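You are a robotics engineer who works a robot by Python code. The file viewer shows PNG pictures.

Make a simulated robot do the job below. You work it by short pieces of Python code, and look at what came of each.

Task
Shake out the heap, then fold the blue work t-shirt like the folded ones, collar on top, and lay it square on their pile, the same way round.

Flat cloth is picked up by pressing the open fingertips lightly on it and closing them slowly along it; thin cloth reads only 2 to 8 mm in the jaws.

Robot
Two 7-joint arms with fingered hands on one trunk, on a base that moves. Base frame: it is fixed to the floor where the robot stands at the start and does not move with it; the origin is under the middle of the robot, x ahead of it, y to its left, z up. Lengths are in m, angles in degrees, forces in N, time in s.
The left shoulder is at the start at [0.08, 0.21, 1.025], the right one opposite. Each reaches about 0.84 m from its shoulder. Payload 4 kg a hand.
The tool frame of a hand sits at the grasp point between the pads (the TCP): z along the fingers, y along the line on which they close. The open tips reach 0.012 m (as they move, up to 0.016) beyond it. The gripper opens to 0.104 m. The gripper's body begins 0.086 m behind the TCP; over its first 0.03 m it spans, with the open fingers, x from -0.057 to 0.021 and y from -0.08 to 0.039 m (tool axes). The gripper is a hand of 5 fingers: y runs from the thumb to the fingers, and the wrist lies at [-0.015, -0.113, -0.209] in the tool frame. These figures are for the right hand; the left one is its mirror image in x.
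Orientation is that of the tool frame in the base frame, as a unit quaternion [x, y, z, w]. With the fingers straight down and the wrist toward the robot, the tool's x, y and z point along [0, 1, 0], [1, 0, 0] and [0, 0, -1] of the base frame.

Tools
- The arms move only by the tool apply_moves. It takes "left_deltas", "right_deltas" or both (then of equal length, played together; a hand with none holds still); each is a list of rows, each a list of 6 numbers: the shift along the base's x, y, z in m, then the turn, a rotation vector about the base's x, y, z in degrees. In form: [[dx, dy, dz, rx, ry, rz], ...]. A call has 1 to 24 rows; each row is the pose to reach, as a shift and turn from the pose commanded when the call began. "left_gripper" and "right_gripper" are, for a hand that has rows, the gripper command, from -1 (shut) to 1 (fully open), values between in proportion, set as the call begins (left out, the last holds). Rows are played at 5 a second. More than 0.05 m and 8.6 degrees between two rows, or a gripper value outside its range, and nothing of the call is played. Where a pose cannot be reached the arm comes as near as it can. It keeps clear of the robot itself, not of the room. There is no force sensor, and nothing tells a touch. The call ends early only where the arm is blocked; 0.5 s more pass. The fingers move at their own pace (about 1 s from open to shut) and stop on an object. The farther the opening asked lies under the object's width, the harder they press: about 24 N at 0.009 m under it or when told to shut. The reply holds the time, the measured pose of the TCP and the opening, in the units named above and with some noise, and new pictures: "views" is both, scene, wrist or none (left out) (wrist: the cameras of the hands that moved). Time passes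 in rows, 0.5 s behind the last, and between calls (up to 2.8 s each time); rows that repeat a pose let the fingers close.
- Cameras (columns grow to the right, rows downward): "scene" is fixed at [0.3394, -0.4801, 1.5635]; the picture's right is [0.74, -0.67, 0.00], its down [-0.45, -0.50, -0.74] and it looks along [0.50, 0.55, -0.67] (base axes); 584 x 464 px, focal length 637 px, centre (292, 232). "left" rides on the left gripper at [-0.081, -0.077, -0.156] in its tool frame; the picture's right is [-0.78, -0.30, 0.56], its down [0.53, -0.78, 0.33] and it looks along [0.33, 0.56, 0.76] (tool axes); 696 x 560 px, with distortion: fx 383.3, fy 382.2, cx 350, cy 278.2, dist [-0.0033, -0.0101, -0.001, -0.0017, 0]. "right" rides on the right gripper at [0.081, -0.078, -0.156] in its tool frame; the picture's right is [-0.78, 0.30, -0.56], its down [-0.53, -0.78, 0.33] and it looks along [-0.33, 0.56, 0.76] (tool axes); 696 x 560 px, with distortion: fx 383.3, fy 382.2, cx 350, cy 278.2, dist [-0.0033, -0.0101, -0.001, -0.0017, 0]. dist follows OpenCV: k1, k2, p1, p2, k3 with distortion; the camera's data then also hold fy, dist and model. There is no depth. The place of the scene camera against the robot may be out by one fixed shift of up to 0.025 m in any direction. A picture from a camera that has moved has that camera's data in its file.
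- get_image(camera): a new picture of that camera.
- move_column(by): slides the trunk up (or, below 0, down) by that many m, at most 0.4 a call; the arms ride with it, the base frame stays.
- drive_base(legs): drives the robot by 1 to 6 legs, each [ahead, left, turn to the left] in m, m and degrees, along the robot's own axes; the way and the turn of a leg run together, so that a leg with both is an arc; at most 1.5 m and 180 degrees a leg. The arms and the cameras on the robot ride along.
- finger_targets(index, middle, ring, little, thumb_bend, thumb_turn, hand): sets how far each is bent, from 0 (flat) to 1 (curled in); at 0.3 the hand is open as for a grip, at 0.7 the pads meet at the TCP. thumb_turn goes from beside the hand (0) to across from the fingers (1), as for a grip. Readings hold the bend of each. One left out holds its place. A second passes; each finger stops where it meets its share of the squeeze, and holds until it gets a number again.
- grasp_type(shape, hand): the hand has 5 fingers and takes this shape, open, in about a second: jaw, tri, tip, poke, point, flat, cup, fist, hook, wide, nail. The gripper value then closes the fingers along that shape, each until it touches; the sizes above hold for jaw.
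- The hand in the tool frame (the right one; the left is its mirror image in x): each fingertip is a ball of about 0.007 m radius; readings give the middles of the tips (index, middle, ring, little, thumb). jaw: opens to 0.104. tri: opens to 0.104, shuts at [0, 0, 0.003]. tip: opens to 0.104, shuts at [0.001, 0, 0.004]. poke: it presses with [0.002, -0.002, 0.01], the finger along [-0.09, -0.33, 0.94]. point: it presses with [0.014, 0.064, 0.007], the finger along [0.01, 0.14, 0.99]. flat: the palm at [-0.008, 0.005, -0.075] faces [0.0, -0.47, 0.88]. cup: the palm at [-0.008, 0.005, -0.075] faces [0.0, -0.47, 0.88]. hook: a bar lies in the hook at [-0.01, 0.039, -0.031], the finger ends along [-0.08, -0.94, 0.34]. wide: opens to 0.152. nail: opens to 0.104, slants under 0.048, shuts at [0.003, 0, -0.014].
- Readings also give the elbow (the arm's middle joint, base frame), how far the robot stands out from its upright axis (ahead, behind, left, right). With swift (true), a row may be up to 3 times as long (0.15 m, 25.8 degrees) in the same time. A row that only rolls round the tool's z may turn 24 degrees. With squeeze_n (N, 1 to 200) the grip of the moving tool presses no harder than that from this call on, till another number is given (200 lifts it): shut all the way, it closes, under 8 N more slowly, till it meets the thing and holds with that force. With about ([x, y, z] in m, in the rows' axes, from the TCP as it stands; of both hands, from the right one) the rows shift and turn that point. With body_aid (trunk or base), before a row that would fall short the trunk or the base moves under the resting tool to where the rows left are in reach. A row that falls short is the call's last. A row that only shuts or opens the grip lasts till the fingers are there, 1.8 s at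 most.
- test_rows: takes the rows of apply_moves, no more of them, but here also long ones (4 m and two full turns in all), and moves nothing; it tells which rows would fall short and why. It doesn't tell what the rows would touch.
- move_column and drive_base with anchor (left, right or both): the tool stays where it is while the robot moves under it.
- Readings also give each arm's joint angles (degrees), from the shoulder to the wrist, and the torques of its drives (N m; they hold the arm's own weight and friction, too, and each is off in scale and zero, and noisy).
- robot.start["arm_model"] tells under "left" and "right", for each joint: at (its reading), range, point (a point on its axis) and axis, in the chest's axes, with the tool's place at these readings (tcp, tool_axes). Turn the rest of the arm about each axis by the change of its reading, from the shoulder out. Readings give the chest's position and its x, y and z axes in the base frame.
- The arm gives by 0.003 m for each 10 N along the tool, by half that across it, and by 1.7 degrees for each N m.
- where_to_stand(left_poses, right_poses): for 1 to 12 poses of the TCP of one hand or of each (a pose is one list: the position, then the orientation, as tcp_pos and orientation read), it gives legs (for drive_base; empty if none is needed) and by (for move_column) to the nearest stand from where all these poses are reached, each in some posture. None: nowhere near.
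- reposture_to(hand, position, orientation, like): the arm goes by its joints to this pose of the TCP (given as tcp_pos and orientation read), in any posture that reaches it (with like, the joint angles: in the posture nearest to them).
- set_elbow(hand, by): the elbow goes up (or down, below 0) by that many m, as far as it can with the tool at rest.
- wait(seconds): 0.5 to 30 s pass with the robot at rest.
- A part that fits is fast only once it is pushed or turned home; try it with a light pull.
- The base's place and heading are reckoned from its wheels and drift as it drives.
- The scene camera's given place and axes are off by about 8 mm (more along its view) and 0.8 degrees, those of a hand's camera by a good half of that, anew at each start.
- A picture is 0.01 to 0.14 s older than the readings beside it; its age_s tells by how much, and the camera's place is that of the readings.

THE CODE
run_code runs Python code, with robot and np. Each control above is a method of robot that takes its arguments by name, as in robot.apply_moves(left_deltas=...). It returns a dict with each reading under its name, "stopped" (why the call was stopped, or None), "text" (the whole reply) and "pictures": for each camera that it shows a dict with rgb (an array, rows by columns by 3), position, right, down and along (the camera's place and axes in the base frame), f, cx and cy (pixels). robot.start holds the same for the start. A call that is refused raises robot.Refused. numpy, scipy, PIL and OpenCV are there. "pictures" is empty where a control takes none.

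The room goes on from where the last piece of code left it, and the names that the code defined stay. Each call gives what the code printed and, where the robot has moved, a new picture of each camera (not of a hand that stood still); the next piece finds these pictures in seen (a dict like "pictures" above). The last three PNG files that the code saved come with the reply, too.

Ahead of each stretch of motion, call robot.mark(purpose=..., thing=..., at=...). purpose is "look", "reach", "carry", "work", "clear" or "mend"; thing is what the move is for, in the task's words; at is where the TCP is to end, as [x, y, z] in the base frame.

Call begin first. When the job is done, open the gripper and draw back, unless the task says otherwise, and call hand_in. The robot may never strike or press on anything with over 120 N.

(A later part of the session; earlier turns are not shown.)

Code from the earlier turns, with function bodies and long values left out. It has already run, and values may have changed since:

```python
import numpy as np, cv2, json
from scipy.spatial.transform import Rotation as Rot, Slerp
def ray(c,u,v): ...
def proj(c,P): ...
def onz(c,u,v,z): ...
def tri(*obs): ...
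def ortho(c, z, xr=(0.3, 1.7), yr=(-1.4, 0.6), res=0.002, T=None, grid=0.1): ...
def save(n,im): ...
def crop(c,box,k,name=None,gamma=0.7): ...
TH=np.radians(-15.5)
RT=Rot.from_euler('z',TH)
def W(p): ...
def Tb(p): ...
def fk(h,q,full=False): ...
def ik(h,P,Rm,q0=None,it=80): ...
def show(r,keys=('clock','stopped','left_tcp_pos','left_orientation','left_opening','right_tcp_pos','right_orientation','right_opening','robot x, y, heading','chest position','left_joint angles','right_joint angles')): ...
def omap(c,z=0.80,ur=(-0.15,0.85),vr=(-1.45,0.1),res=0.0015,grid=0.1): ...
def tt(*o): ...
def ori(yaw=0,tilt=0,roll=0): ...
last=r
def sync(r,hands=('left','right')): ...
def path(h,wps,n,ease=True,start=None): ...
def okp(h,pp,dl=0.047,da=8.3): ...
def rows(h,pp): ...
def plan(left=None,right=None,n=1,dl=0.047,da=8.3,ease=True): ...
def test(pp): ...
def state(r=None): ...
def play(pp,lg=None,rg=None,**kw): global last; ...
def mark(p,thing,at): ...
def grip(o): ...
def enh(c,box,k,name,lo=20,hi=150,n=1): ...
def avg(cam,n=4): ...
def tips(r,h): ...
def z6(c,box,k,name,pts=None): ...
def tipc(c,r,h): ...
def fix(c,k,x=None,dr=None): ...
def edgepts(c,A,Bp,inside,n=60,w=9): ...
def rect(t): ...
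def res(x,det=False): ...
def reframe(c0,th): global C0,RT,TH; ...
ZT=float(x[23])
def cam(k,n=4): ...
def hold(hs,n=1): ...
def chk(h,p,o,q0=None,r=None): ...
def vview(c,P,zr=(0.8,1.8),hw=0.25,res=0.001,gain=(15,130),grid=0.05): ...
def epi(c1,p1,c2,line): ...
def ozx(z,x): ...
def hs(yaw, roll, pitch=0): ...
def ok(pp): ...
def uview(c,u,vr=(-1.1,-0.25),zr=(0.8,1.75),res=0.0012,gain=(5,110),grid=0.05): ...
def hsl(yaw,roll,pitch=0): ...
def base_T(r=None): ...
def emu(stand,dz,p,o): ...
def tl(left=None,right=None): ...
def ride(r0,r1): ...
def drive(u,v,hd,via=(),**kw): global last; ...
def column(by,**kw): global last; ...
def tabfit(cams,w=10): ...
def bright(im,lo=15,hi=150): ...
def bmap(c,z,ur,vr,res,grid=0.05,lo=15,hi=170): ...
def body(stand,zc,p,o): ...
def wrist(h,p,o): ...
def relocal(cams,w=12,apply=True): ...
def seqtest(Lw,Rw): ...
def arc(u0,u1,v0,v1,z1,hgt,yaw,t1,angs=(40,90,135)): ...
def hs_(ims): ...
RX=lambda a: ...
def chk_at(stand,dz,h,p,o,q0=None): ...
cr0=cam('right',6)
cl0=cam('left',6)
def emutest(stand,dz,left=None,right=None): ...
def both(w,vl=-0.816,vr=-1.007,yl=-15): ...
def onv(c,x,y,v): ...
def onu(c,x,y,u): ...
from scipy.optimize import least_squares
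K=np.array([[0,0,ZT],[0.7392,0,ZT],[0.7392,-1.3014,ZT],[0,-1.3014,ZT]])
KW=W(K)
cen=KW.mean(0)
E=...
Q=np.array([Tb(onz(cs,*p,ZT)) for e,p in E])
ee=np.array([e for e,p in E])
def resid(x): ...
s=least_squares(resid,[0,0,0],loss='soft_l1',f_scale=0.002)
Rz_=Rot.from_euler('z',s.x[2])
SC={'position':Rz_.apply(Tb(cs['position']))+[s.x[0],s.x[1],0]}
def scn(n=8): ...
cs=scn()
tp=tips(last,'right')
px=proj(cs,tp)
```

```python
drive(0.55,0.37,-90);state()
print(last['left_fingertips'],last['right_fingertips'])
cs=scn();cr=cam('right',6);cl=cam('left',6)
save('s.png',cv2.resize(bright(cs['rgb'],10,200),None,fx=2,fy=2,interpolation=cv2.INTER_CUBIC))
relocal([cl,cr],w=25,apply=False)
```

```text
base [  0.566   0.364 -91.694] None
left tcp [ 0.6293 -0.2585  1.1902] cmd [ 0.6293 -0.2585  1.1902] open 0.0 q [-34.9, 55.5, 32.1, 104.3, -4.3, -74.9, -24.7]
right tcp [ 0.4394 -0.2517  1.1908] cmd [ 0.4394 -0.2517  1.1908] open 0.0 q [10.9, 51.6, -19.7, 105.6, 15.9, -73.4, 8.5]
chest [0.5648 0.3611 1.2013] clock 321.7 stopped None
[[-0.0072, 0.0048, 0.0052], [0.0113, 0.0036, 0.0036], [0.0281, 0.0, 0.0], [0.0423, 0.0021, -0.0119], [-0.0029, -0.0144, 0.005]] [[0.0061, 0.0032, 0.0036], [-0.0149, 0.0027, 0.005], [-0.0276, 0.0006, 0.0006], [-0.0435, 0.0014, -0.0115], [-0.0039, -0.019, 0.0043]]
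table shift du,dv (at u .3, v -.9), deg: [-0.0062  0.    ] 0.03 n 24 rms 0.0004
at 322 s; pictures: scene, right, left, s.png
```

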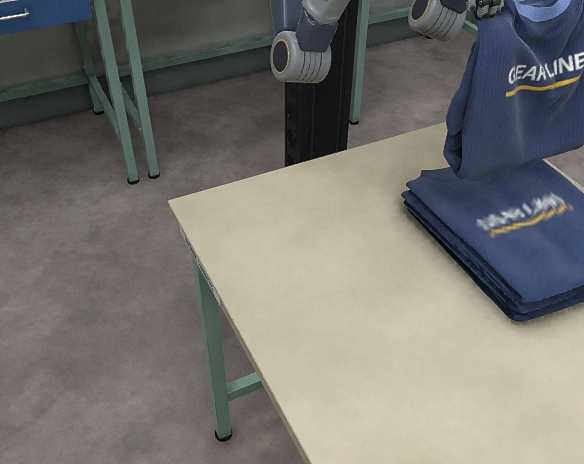

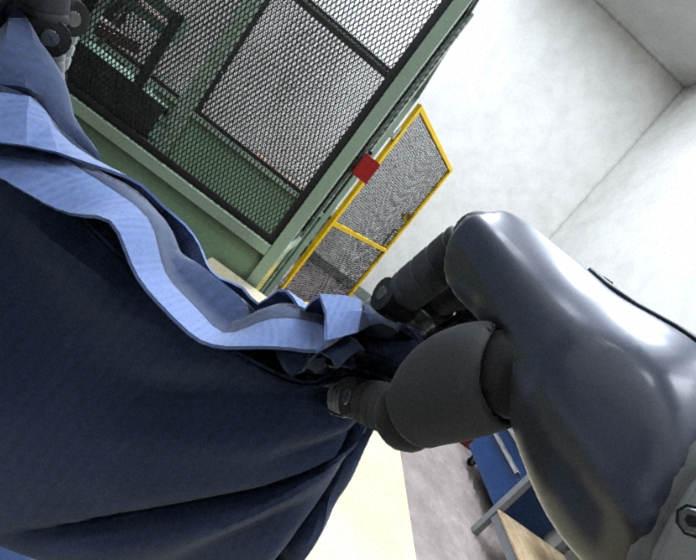

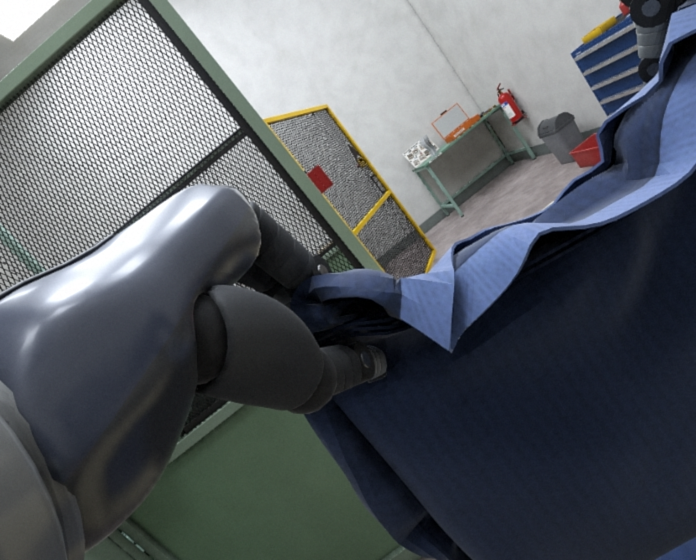

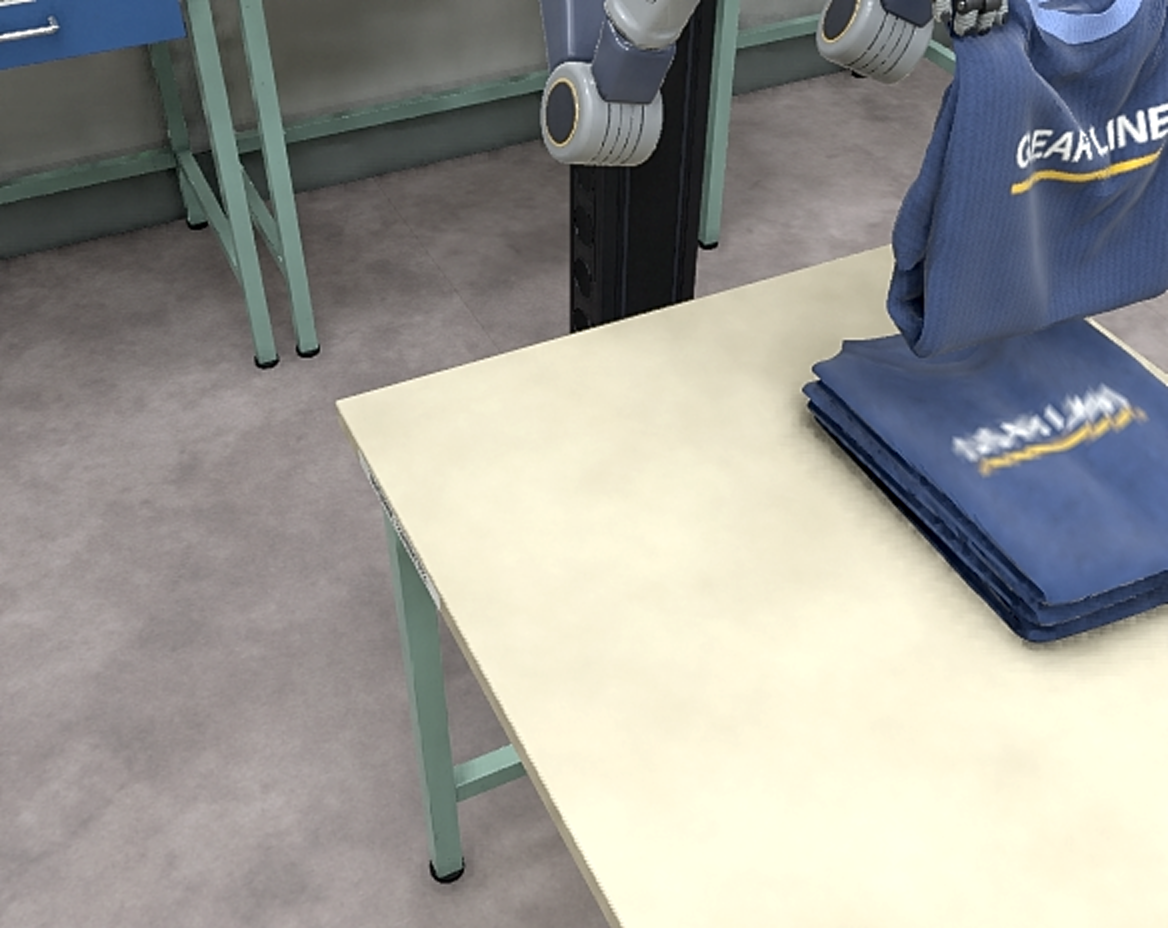

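```python
tp=tips(last,'right');px=proj(cs,tp);print(px.round(1))
el=proj(cs,np.array([last['right_elbow'],last['left_elbow']]));print(el)
a=z6(cs,(440,0,530,50),10,None,pts=[(p[0],p[1],4.5) for p in px])
b=z6(cs,(260,20,350,95),6,None,pts=[(p[0],p[1],2) for p in el]);c=z6(cs,(395,0,485,60),6,None,pts=[(p[0],p[1],2) for p in el])
save('a.png',np.vstack([np.pad(a,((0,0),(0,1080-a.shape[1]),(0,0))),hs_([b,c])]))
im=cr['rgb'].copy()
for A_,B_ in (([0,0,ZT],[0,-1.3014,ZT]),([0,-1.3014,ZT],[0.7392,-1.3014,ZT])):
    for p in proj(cr,W(np.linspace(A_,B_,120))):
        if 0<=p[0]<696 and 0<=p[1]<560: im[int(round(p[1])),int(round(p[0]))]=(255,0,0)
c2=dict(cr);c2['rgb']=im
save('b.png',hs_([z6(c2,(190,240,290,320),6,None),z6(c2,(360,440,460,560),5,None)]))
```

```text
[[487.1   3. ]
 [477.9   7.8]
 [469.9   7.8]
 [459.7   2.3]
 [471.7  11.7]]
[[293.2452  52.8528]
 [429.2807   9.906 ]]
at 322 s; pictures: a.png, b.png
```

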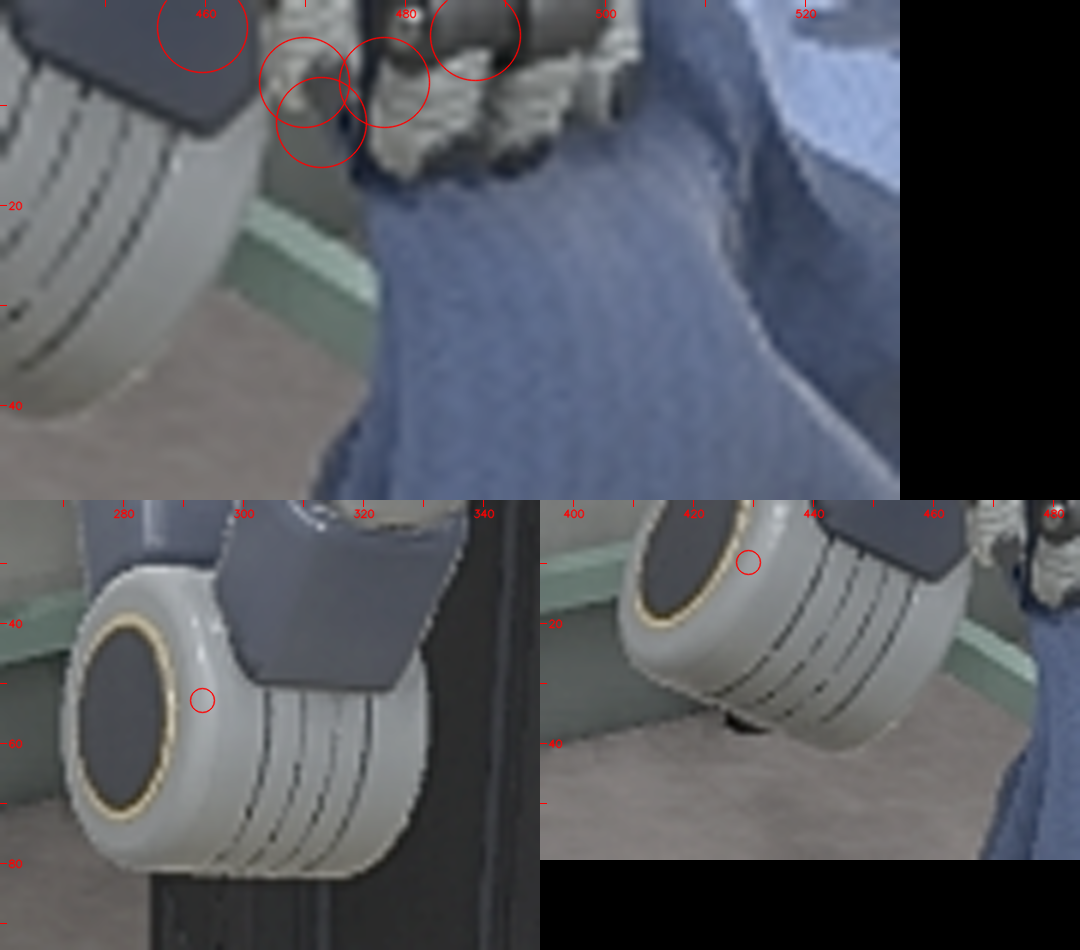

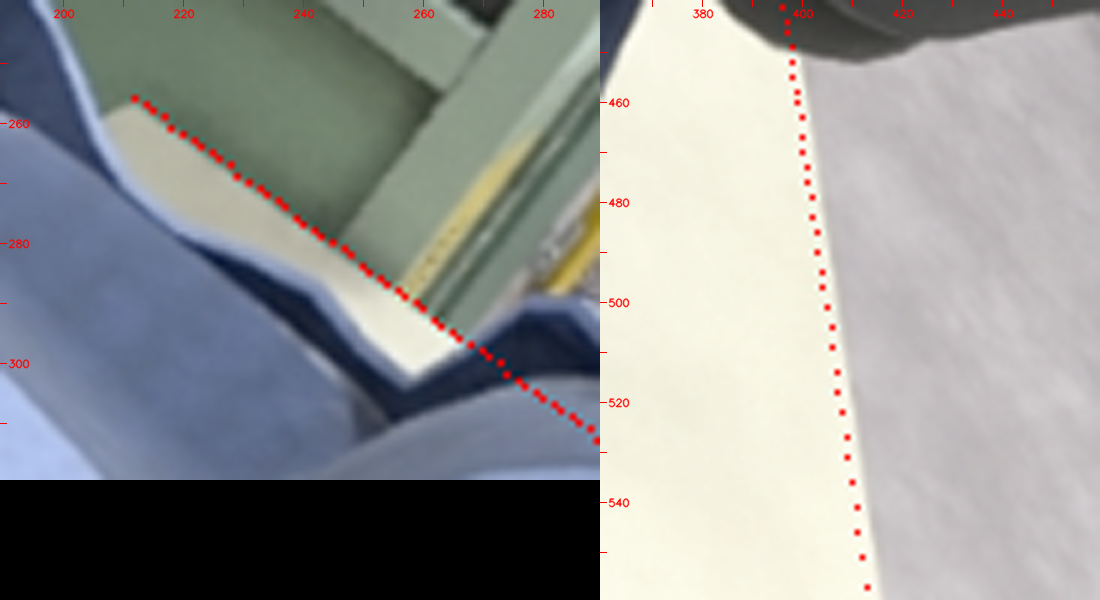

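```python
obs=[((498,6.5),tp[0]),((489.5,10.5),tp[1]),((480.5,12),tp[2]),((468.5,6),tp[3]),((300.5,56),last['right_elbow']),((437,13),last['left_elbow'])]
D=[]
for p,P in obs:
    a=Tb(onz(cs,*p,P[2]));b=Tb(P);D.append(a-b);print(b.round(3),(a-b).round(4))
D=np.array(D);print(D.mean(0))
# same check at the previous stop gave:
print('hand cam says du', 0.0062)
```

```text
[ 0.446 -0.255  1.19 ] [ 0.0061 -0.0166  0.    ]
[ 0.426 -0.26   1.189] [ 0.0088 -0.0147  0.    ]
[ 0.413 -0.259  1.191] [ 0.0041 -0.0182  0.    ]
[ 0.396 -0.255  1.2  ] [ 0.003  -0.0158  0.    ]
[0.299 0.073 1.   ] [ 0.0066 -0.0176  0.    ]
[0.624 0.094 1.018] [ 0.0052 -0.0199  0.    ]
[ 0.0056 -0.0171  0.    ]
hand cam says du 0.0062
at 322 s; pictures: none, as the robot has not moved
```

```python
reframe(W([-0.006,0.017,0])[:2],TH);cs=scn();state();print(base_T())
for u in (0.39,0.40,0.41,0.42): print('corner',onu(cs,461,178,u).round(3))
for v in (-0.29,-0.31,-0.33): print(v,'fold',[onv(cs,*p,v).round(3) for p in ((461,178),(520,165),(583,149))],'print',[onv(cs,*p,v).round(3) for p in ((506,95),(583,79))])
cr=cam('right',6);cl=cam('left',6)
for n_,a,b in [('ltip',(452,352),(-1,-1))]:
    pass
z6(cs,(430,0,584,200),5,'a.png')
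save('b.png',hs_([z6(cl,(280,200,696,420),1.5,None),z6(cr,(0,80,440,420),1.2,None)]))
```

```text
left tcp [ 0.6353 -0.2755  1.1902] cmd [ 0.6353 -0.2755  1.1902] open 0.0 q [-34.9, 55.5, 32.1, 104.3, -4.3, -74.9, -24.7]
right tcp [ 0.4454 -0.2687  1.1908] cmd [ 0.4454 -0.2687  1.1908] open 0.0 q [10.9, 51.6, -19.7, 105.6, 15.9, -73.4, 8.5]
chest [0.5708 0.3441 1.2013] clock 321.7 stopped None
(np.float64(0.5720848313135439), np.float64(0.34740725227552827), np.float64(-91.69353850789814))
corner [ 0.39  -0.338  0.952]
corner [ 0.4   -0.328  0.942]
corner [ 0.41  -0.318  0.932]
corner [ 0.42  -0.308  0.922]
-0.29 fold [array([ 0.438, -0.29 ,  0.904]), array([ 0.571, -0.29 ,  0.889]), array([ 0.726, -0.29 ,  0.878])] print [array([ 0.493, -0.29 ,  1.048]), array([ 0.659, -0.29 ,  1.038])]
-0.31 fold [array([ 0.418, -0.31 ,  0.924]), array([ 0.547, -0.31 ,  0.91 ]), array([ 0.697, -0.31 ,  0.898])] print [array([ 0.471, -0.31 ,  1.064]), array([ 0.633, -0.31 ,  1.053])]
-0.33 fold [array([ 0.398, -0.33 ,  0.944]), array([ 0.523, -0.33 ,  0.93 ]), array([ 0.669, -0.33 ,  0.919])] print [array([ 0.45 , -0.33 ,  1.079]), array([ 0.606, -0.33 ,  1.069])]
at 322 s; pictures: a.png, b.png
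```

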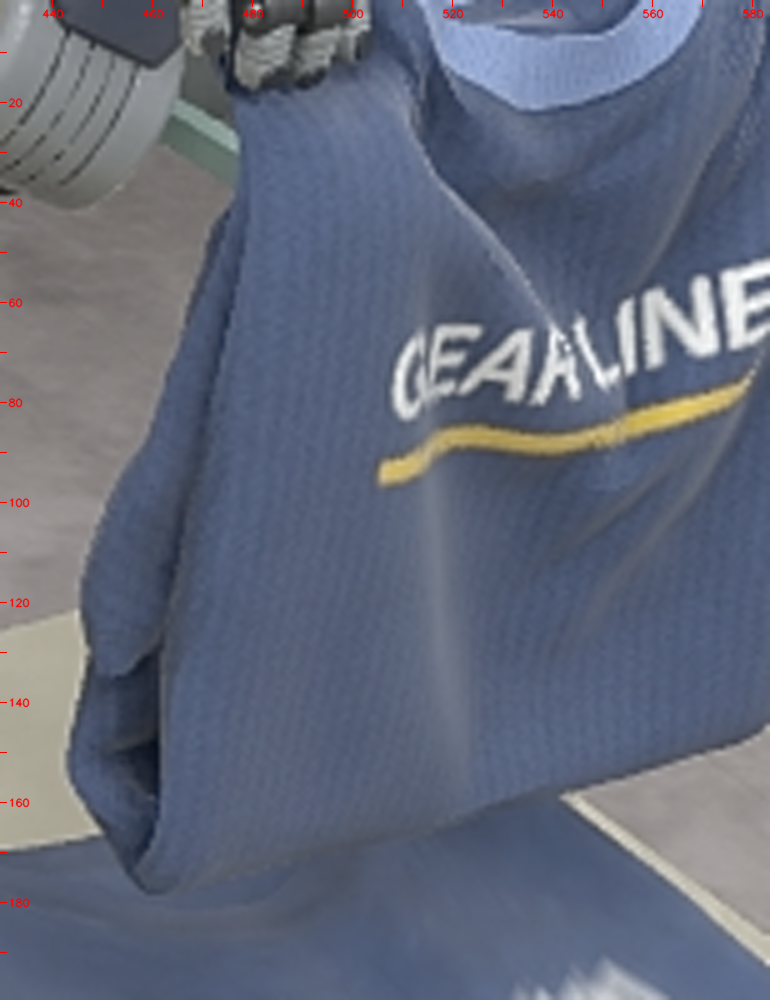

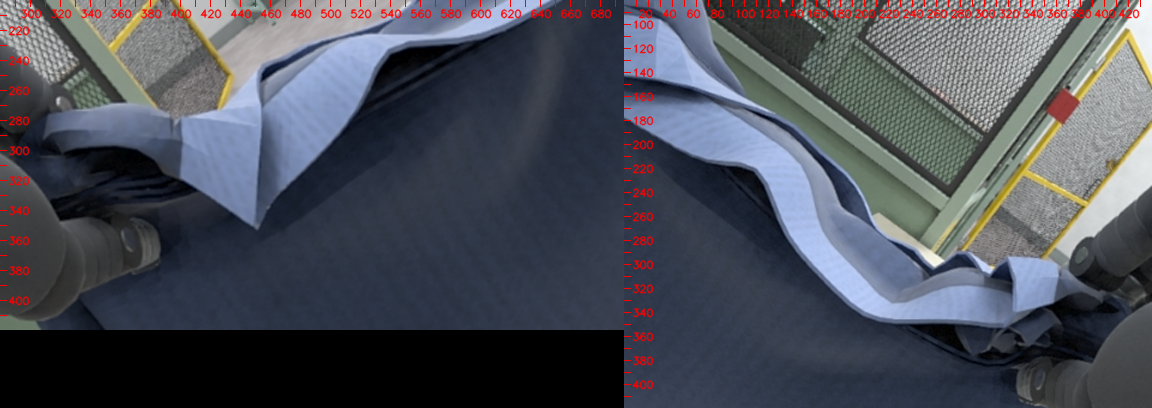

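```python
def lay(w,ul=0.629,ur=0.439):
    return dict(left=[([ul,x[0],x[1]],ori(-105,x[2]))+tuple(x[3:]) for x in w],right=[([ur,x[0],x[1]],ori(-75,x[2]))+tuple(x[3:]) for x in w])
full=plan(**lay([(-0.465,1.13,42),(-0.335,0.995,46),(-0.245,0.875,50),(-0.16,0.89,50)]),n=20)
print(tl(left=full['left'],right=full['right']))
pp=plan(**lay([(-0.39,1.175,42,0.55),(-0.465,1.135,42,1)]),n=10)
t=tl(left=pp['left'],right=pp['right']);print(len(pp['left']),t)
if 'every row' in t:
    mark('carry','folded blue work t-shirt',[0.629,-0.245,0.87])
    play(pp);state()
    cs=scn();cr=cam('right',6);cl=cam('left',6)
    z6(cs,(384,0,584,340),3.2,'a.png',pts=[(p[0],p[1],4.5) for p in proj(cs,tips(last,'right'))])
    enh(cr,(0,0,696,560),1.3,'r.png',hi=180,lo=0);enh(cl,(0,0,696,560),1.3,'l.png',hi=180,lo=0)
```

```text
every row is in reach
10 every row is in reach
left tcp [ 0.6288 -0.4646  1.1352] cmd [ 0.629 -0.465  1.135] open 0.0 q [-20.8, 68.1, 31.5, 54.4, 0.0, -41.3, -29.4]
right tcp [ 0.4389 -0.4642  1.135 ] cmd [ 0.439 -0.465  1.135] open 0.0 q [5.6, 66.6, -18.0, 52.7, 28.4, -38.1, -8.8]
chest [0.5706 0.3429 1.2006] clock 325.0 stopped None
at 326 s; pictures: scene, right, left, a.png, r.png, l.png
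```

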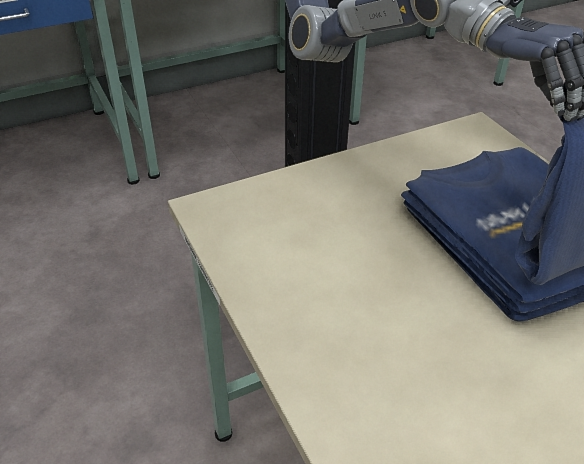

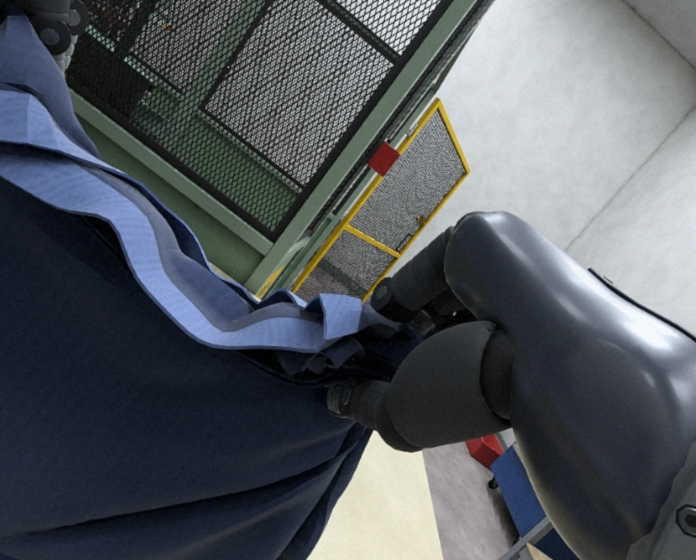

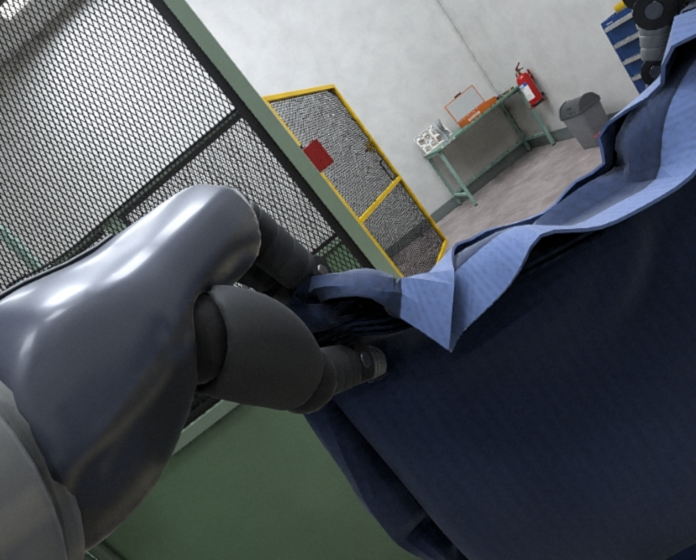

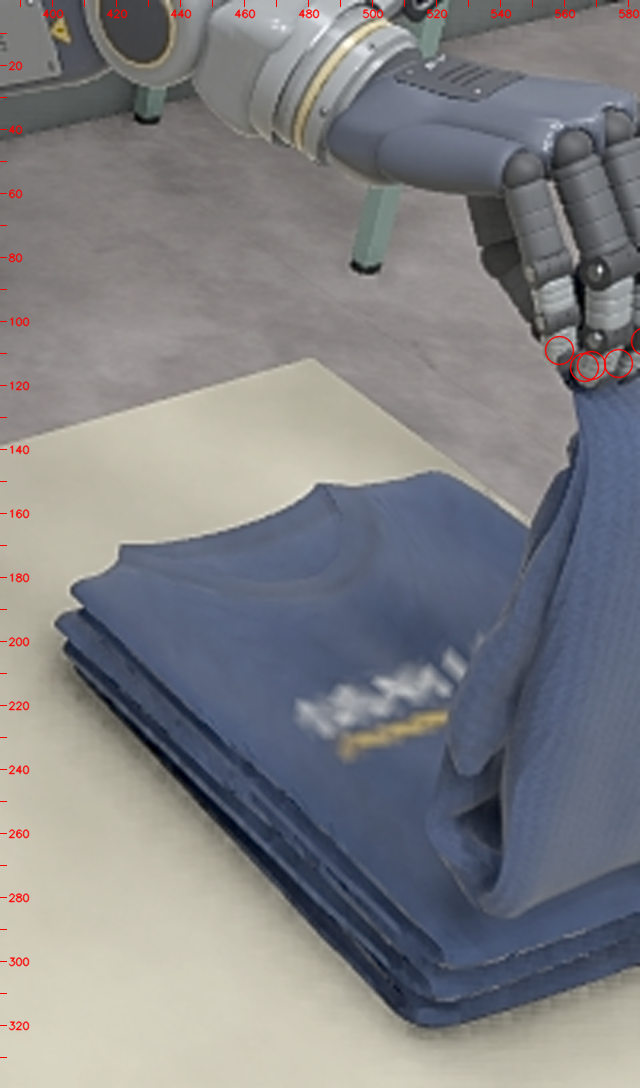

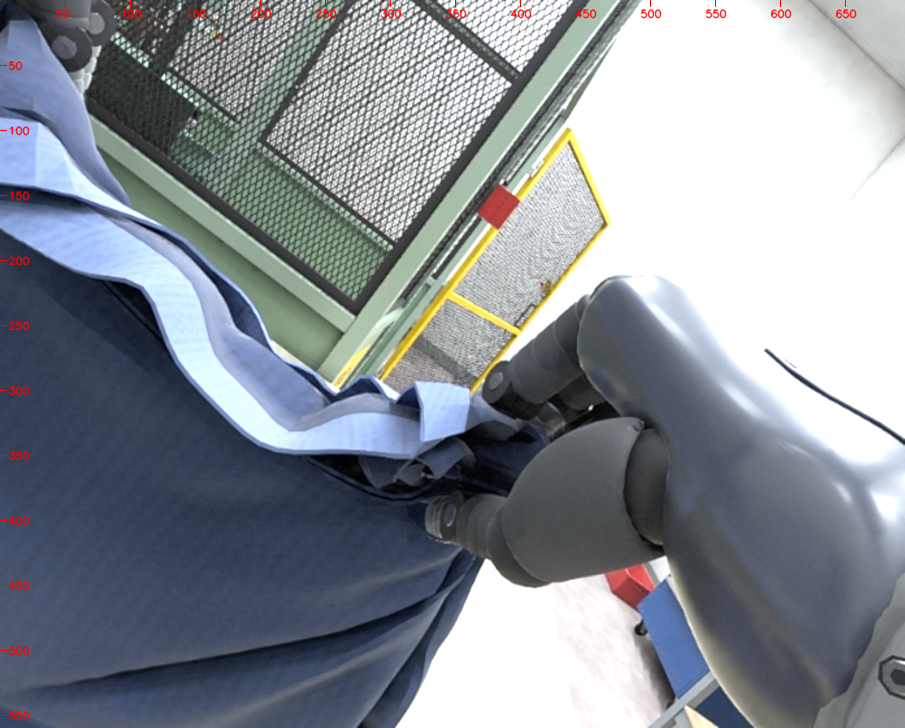

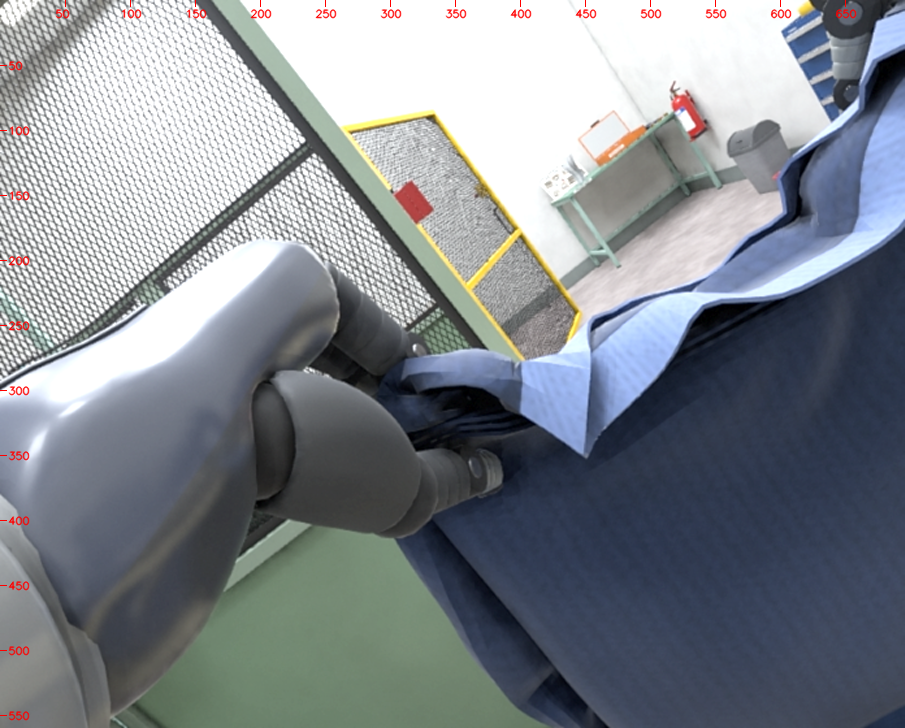

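```python
def rayT(c,p):
    o=Tb(c['position']);d=Tb(onz(c,*p,0.5))-o;return o,d/np.linalg.norm(d)
def rel(obs):
    A=np.zeros((3,3));b=np.zeros(3)
    for p,T in obs:
        o,d=rayT(cs,p);M=np.eye(3)-np.outer(d,d);A+=M;b+=M@(o-T)
    return np.linalg.solve(A,b)
TA=np.array([0.4454,-0.2687,1.1908]);TB=np.array([0.4389,-0.4642,1.135])
for n_,a,b in (('corner',(460,178),(540,285.5)),('back',(443.5,152),(517.5,256)),('sleeve',(452,134),(529,241.5))):
    x=rel([(a,TA),(b,TB)]);print(n_,x.round(3),(x+TB).round(3))
```

```text
corner [-0.067 -0.082 -0.224] [ 0.372 -0.546  0.911]
back [-0.068 -0.034 -0.207] [ 0.371 -0.498  0.928]
sleeve [-0.072 -0.048 -0.165] [ 0.367 -0.513  0.97 ]
at 326 s; pictures: none, as the robot has not moved
```

```python
pp=plan(**lay([(-0.457,1.092,42,0.25),(-0.40,1.042,44,0.6),(-0.325,0.968,47,1)],0.635,0.445),n=14)
t=tl(left=pp['left'],right=pp['right']);print(len(pp['left']),t)
if 'every row' in t:
    play(pp);state();print(Tb(last['left_elbow']),Tb(last['right_elbow']))
    cs=scn();cr=cam('right',6);cl=cam('left',6)
    z6(cs,(384,80,584,340),4,'a.png')
    enh(cr,(0,0,696,560),1.3,'r.png',hi=180,lo=0);enh(cl,(0,0,696,560),1.3,'l.png',hi=180,lo=0)
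```

```text
14 every row is in reach
left tcp [ 0.6354 -0.3232  0.9687] cmd [ 0.635 -0.325  0.968] open 0.0 q [-34.2, 24.9, 33.9, 86.7, 19.8, -27.7, -32.4]
right tcp [ 0.4445 -0.3236  0.9685] cmd [ 0.445 -0.325  0.968] open 0.0 q [12.8, 23.8, -21.7, 85.6, 24.5, -24.4, -15.0]
chest [0.5709 0.3447 1.2012] clock 328.8 stopped None
[0.7052 0.178  0.922 ] [0.3266 0.1743 0.919 ]
at 329 s; pictures: scene, right, left, a.png, r.png, l.png
```

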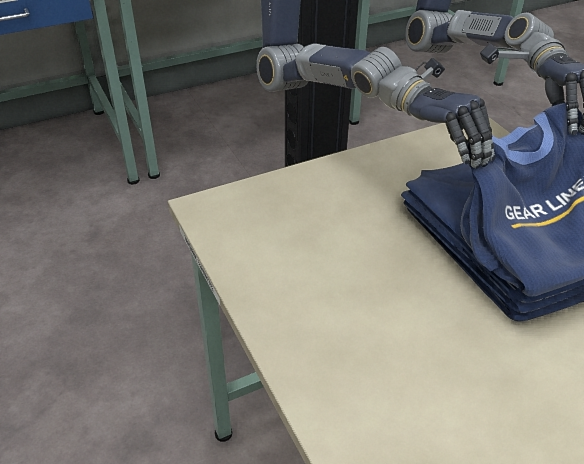

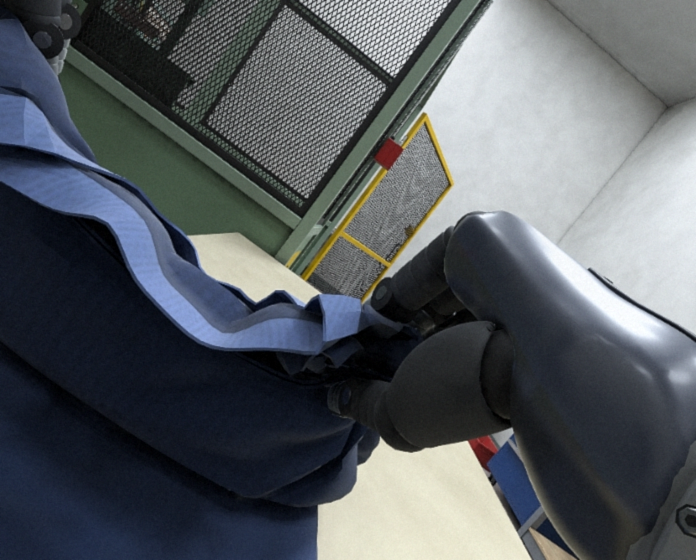

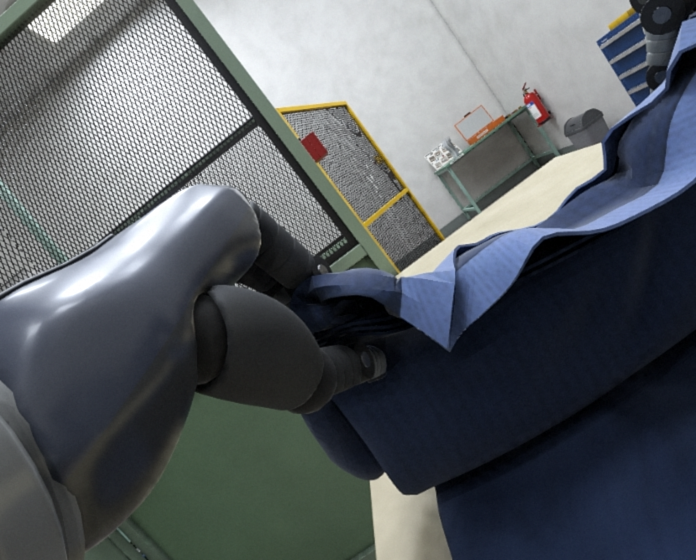

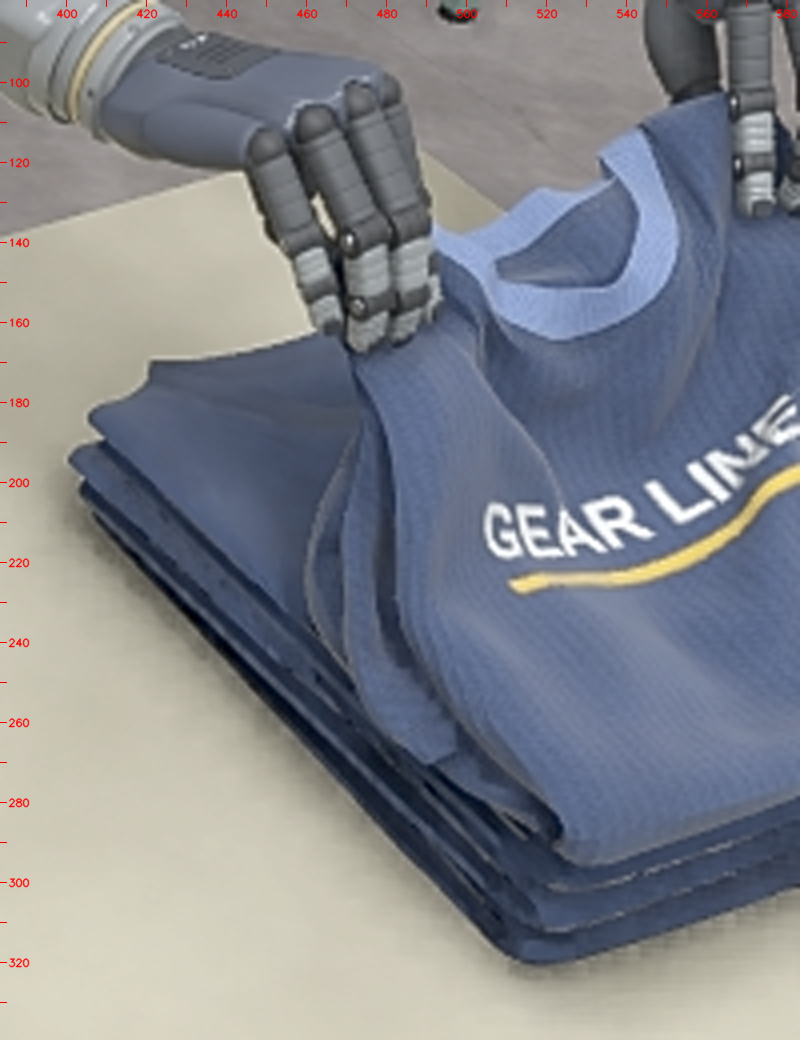

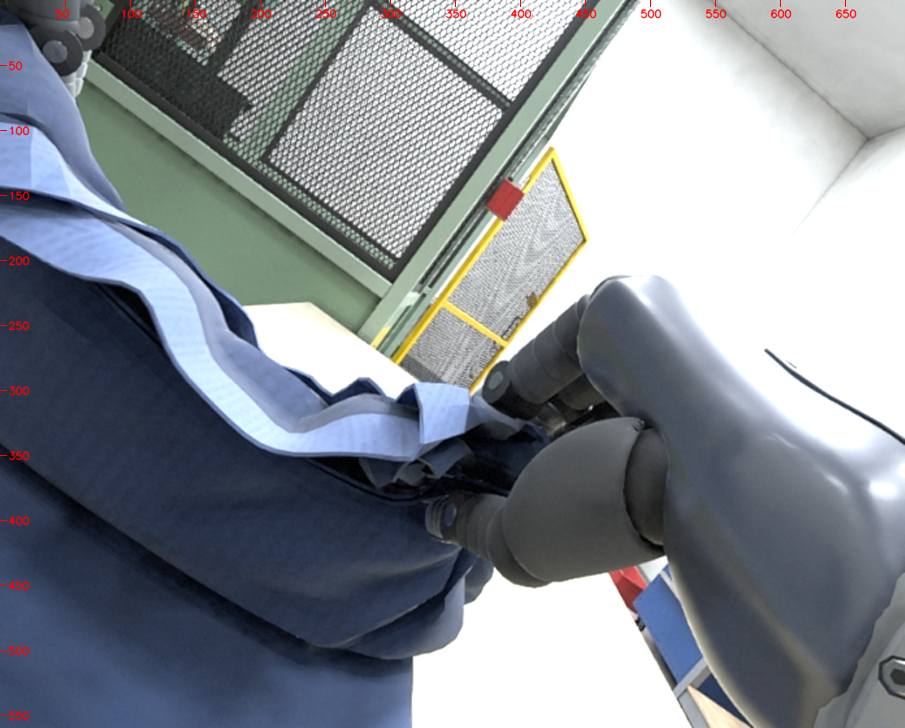

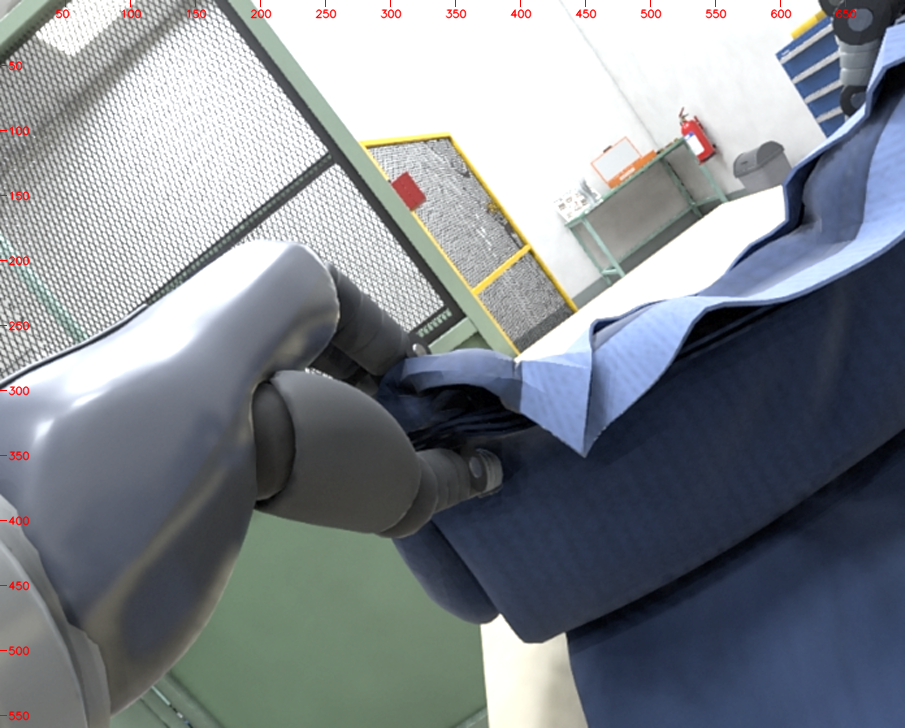

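```python
print('pile L',[Tb(onz(cl,*p,0.84)).round(3) for p in ((436,487),(440,520),(450,558))])
print('pile R',[Tb(onz(cr,*p,0.84)).round(3) for p in ((318,508),(317,535),(317,558))])
for v in (-0.36,-0.38,-0.40):
    print(v,'L bottom',[onv(cl,*p,v).round(3) for p in ((405,492),(385,472),(345,470),(325,450))],'R',[onv(cr,*p,v).round(3) for p in ((330,502),(355,482),(358,465),(378,445))])
for z in (0.85,0.86,0.87): print(z,'fold corner',Tb(onz(cs,530,295,z)).round(3),'fold',Tb(onz(cs,583,277,z)).round(3),'sleeve',Tb(onz(cs,490,270,z)).round(3),Tb(onz(cs,472,250,z)).round(3))
print('pile corner',Tb(onz(cs,524,301,0.84)).round(3))
save('m.png',hs_([bmap(c,0.843,(0.33,0.76),(-0.6,-0.2),0.0008,0.05,lo=0,hi=160) for c in (cl,cr)]))
```

```text
pile L [array([ 0.661, -0.377,  0.84 ]), array([ 0.665, -0.351,  0.84 ]), array([ 0.666, -0.325,  0.84 ])]
pile R [array([ 0.38, -0.4 ,  0.84]), array([ 0.379, -0.376,  0.84 ]), array([ 0.377, -0.359,  0.84 ])]
-0.36 L bottom [array([ 0.674, -0.36 ,  0.862]), array([ 0.675, -0.36 ,  0.88 ]), array([ 0.694, -0.36 ,  0.896]), array([ 0.695, -0.36 ,  0.914])] R [array([ 0.393, -0.36 ,  0.875]), array([ 0.389, -0.36 ,  0.895]), array([ 0.394, -0.36 ,  0.906]), array([ 0.393, -0.36 ,  0.923])]
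-0.38 L bottom [array([ 0.68 , -0.38 ,  0.848]), array([ 0.682, -0.38 ,  0.868]), array([ 0.702, -0.38 ,  0.885]), array([ 0.704, -0.38 ,  0.905])] R [array([ 0.385, -0.38 ,  0.862]), array([ 0.38 , -0.38 ,  0.884]), array([ 0.386, -0.38 ,  0.895]), array([ 0.384, -0.38 ,  0.914])]
-0.4 L bottom [array([ 0.687, -0.4  ,  0.833]), array([ 0.689, -0.4  ,  0.855]), array([ 0.711, -0.4  ,  0.874]), array([ 0.713, -0.4  ,  0.895])] R [array([ 0.376, -0.4  ,  0.849]), array([ 0.371, -0.4  ,  0.873]), array([ 0.378, -0.4  ,  0.885]), array([ 0.376, -0.4  ,  0.906])]
0.85 fold corner [ 0.404 -0.517  0.85 ] fold [ 0.504 -0.523  0.85 ] sleeve [ 0.384 -0.449  0.85 ] [ 0.388 -0.4    0.85 ]
0.86 fold corner [ 0.395 -0.523  0.86 ] fold [ 0.494 -0.529  0.86 ] sleeve [ 0.376 -0.456  0.86 ] [ 0.379 -0.408  0.86 ]
0.87 fold corner [ 0.387 -0.529  0.87 ] fold [ 0.484 -0.535  0.87 ] sleeve [ 0.368 -0.463  0.87 ] [ 0.371 -0.415  0.87 ]
pile corner [ 0.396 -0.516  0.84 ]
at 329 s; pictures: m.png
```

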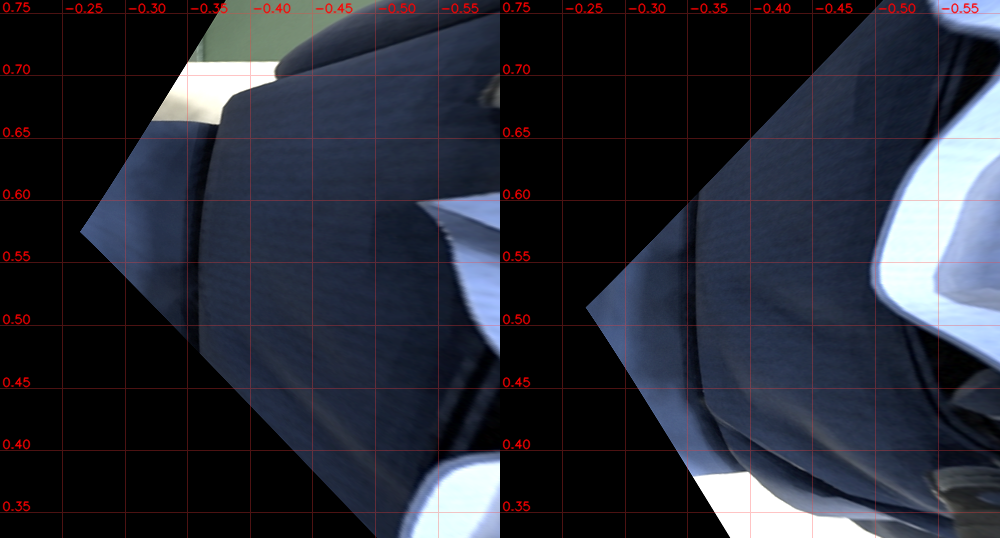

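```python
print([Tb(onz(cl,*p,ZT)).round(4) for p in ((369.5,482),(372,520),(375,558))])
print([Tb(onz(cr,*p,ZT)).round(4) for p in ((472,447),(500,505),(525,556))])
relocal([cl,cr],apply=False)
# pile's right edge: scene line against the right hand camera
for z in (0.835,0.84,0.845,0.85,0.855):
    print(z,'scene',[Tb(onz(cs,*p,z)).round(3) for p in ((408,186),(450,224),(522,299))],'hand',[Tb(onz(cr,*p,z)).round(3) for p in ((317.5,510),(317,558))],'scene L',Tb(onz(cs,540,157,z)).round(3),'hand L',Tb(onz(cl,450,558,z)).round(3))
save('a.png',hs_([z6(cl,(340,440,520,560),3,None),z6(cr,(250,440,430,560),3,None)]))
```

```text
[array([ 0.7395, -0.493 ,  0.798 ]), array([ 0.74  , -0.4437,  0.798 ]), array([ 0.7399, -0.4052,  0.798 ])]
[array([-0.0115, -0.9132,  0.798 ]), array([ 0.0028, -0.7276,  0.798 ]), array([ 0.0097, -0.6214,  0.798 ])]
table shift du,dv (at u .3, v -.9), deg: [-0.0074 -0.0319] -0.94 n 132 rms 0.0058
0.835 scene [array([ 0.402, -0.198,  0.835]), array([ 0.407, -0.32 ,  0.835]), array([ 0.401, -0.509,  0.835])] hand [array([ 0.378, -0.404,  0.835]), array([ 0.374, -0.365,  0.835])] scene L [ 0.688 -0.233  0.835] hand L [ 0.668 -0.33   0.835]
0.84 scene [array([ 0.398, -0.204,  0.84 ]), array([ 0.403, -0.324,  0.84 ]), array([ 0.396, -0.512,  0.84 ])] hand [array([ 0.381, -0.397,  0.84 ]), array([ 0.377, -0.359,  0.84 ])] scene L [ 0.682 -0.238  0.84 ] hand L [ 0.666 -0.325  0.84 ]
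0.845 scene [array([ 0.394, -0.209,  0.845]), array([ 0.399, -0.328,  0.845]), array([ 0.392, -0.515,  0.845])] hand [array([ 0.383, -0.39 ,  0.845]), array([ 0.38 , -0.353,  0.845])] scene L [ 0.675 -0.243  0.845] hand L [ 0.664 -0.32   0.845]
0.85 scene [array([ 0.39 , -0.214,  0.85 ]), array([ 0.395, -0.333,  0.85 ]), array([ 0.388, -0.518,  0.85 ])] hand [array([ 0.386, -0.383,  0.85 ]), array([ 0.383, -0.347,  0.85 ])] scene L [ 0.669 -0.248  0.85 ] hand L [ 0.662 -0.315  0.85 ]
0.855 scene [array([ 0.385, -0.219,  0.855]), array([ 0.39 , -0.337,  0.855]), array([ 0.384, -0.521,  0.855])] hand [array([ 0.389, -0.376,  0.855]), array([ 0.386, -0.341,  0.855])] scene L [ 0.663 -0.253  0.855] hand L [ 0.66  -0.31   0.855]
at 329 s; pictures: a.png
```

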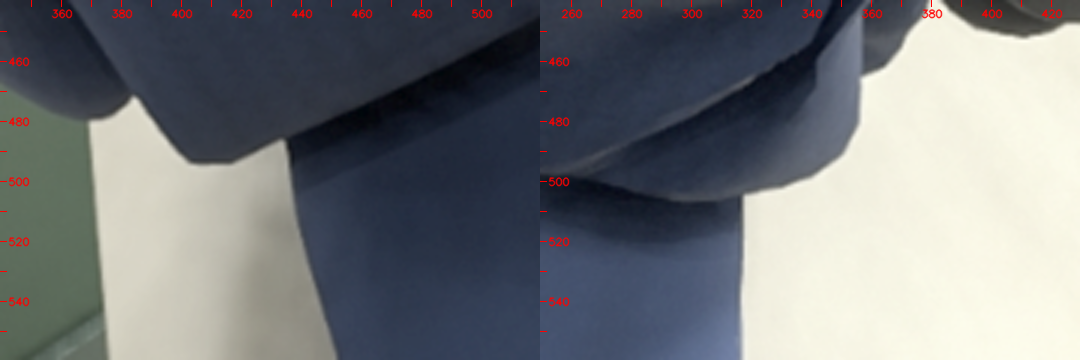

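```python
save('a.png',hs_([z6(cl0,(240,20,560,340),2,None),z6(cr0,(310,0,490,230),2.8,None)]))
def yellow(c,box):
    im=c['rgb'][box[1]:box[3],box[0]:box[2]].astype(float);w=np.clip(im[...,0]-im[...,2]-5,0,None)*(im[...,0]<175)*(im[...,0]-im[...,2]>25)
    ys,xs=np.mgrid[box[1]:box[3],box[0]:box[2]];return (xs*w).sum()/w.sum(),(ys*w).sum()/w.sum(),xs[w>0],ys[w>0]
a=yellow(cl0,(340,105,410,240));b=yellow(cr0,(362,70,458,140));print(a[:2],b[:2])
for z in (0.84,0.845,0.85,0.855,0.86):
    A=np.array([Tb(onz(cl0,x,y,z)) for x,y in zip(a[2],a[3])]);B=np.array([Tb(onz(cr0,x,y,z)) for x,y in zip(b[2],b[3])])
    print(z,np.median(A,0).round(4),np.median(B,0).round(4))
```

```text
(np.float64(371.70770133243946), np.float64(174.06603536411632)) (np.float64(408.8325820991629), np.float64(103.88972955569865))
0.84 [ 0.5312 -0.396   0.84  ] [ 0.5316 -0.3835  0.84  ]
0.845 [ 0.526  -0.3977  0.845 ] [ 0.5251 -0.3908  0.845 ]
0.85 [ 0.5208 -0.3995  0.85  ] [ 0.5186 -0.398   0.85  ]
0.855 [ 0.5156 -0.4013  0.855 ] [ 0.512  -0.4053  0.855 ]
0.86 [ 0.5104 -0.403   0.86  ] [ 0.5055 -0.4125  0.86  ]
at 329 s; pictures: a.png
```

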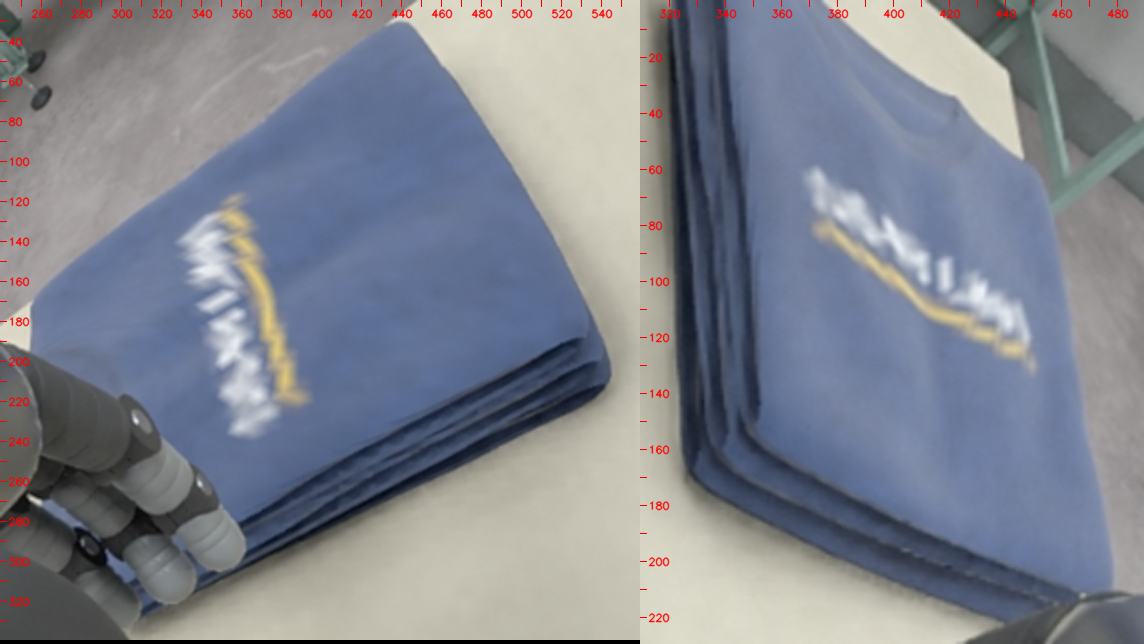

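```python
pp=plan(**lay([(-0.283,0.922,49,0.55),(-0.254,0.883,50,1)],0.632,0.442),n=8)
t=tl(left=pp['left'],right=pp['right']);print(len(pp['left']),t)
if 'every row' in t:
    play(pp);state();print(Tb(last['left_elbow']),Tb(last['right_elbow']))
    print(np.array([Tb(x) for x in tips(last,'left')]).round(4));print(np.array([Tb(x) for x in tips(last,'right')]).round(4))
    cs=scn();cr=cam('right',6);cl=cam('left',6)
    z6(cs,(384,80,584,340),4,'a.png')
    enh(cr,(0,0,696,560),1.3,'r.png',hi=180,lo=0);enh(cl,(0,0,696,560),1.3,'l.png',hi=180,lo=0)
```

```text
8 every row is in reach
left tcp [ 0.6329 -0.2522  0.8839] cmd [ 0.632 -0.254  0.883] open 0.0 q [-39.5, 4.6, 29.1, 88.1, 28.7, -5.8, -31.1]
right tcp [ 0.4425 -0.2525  0.8856] cmd [ 0.442 -0.254  0.883] open 0.0 q [35.2, 5.8, -41.9, 87.8, 68.4, -10.8, -64.5]
chest [0.571  0.3457 1.2013] clock 331.2 stopped None
[0.7677 0.2637 0.901 ] [0.3391 0.268  0.901 ]
[[ 0.6241 -0.2572  0.8842]
 [ 0.6425 -0.26    0.8844]
 [ 0.66   -0.2594  0.884 ]
 [ 0.6757 -0.2555  0.8933]
 [ 0.6315 -0.2462  0.8696]]
[[ 0.4496 -0.2556  0.8858]
 [ 0.4302 -0.2622  0.8855]
 [ 0.4163 -0.2616  0.886 ]
 [ 0.3984 -0.256   0.8939]
 [ 0.4365 -0.245   0.8682]]
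at 331 s; pictures: scene, right, left, a.png, r.png, l.png
```

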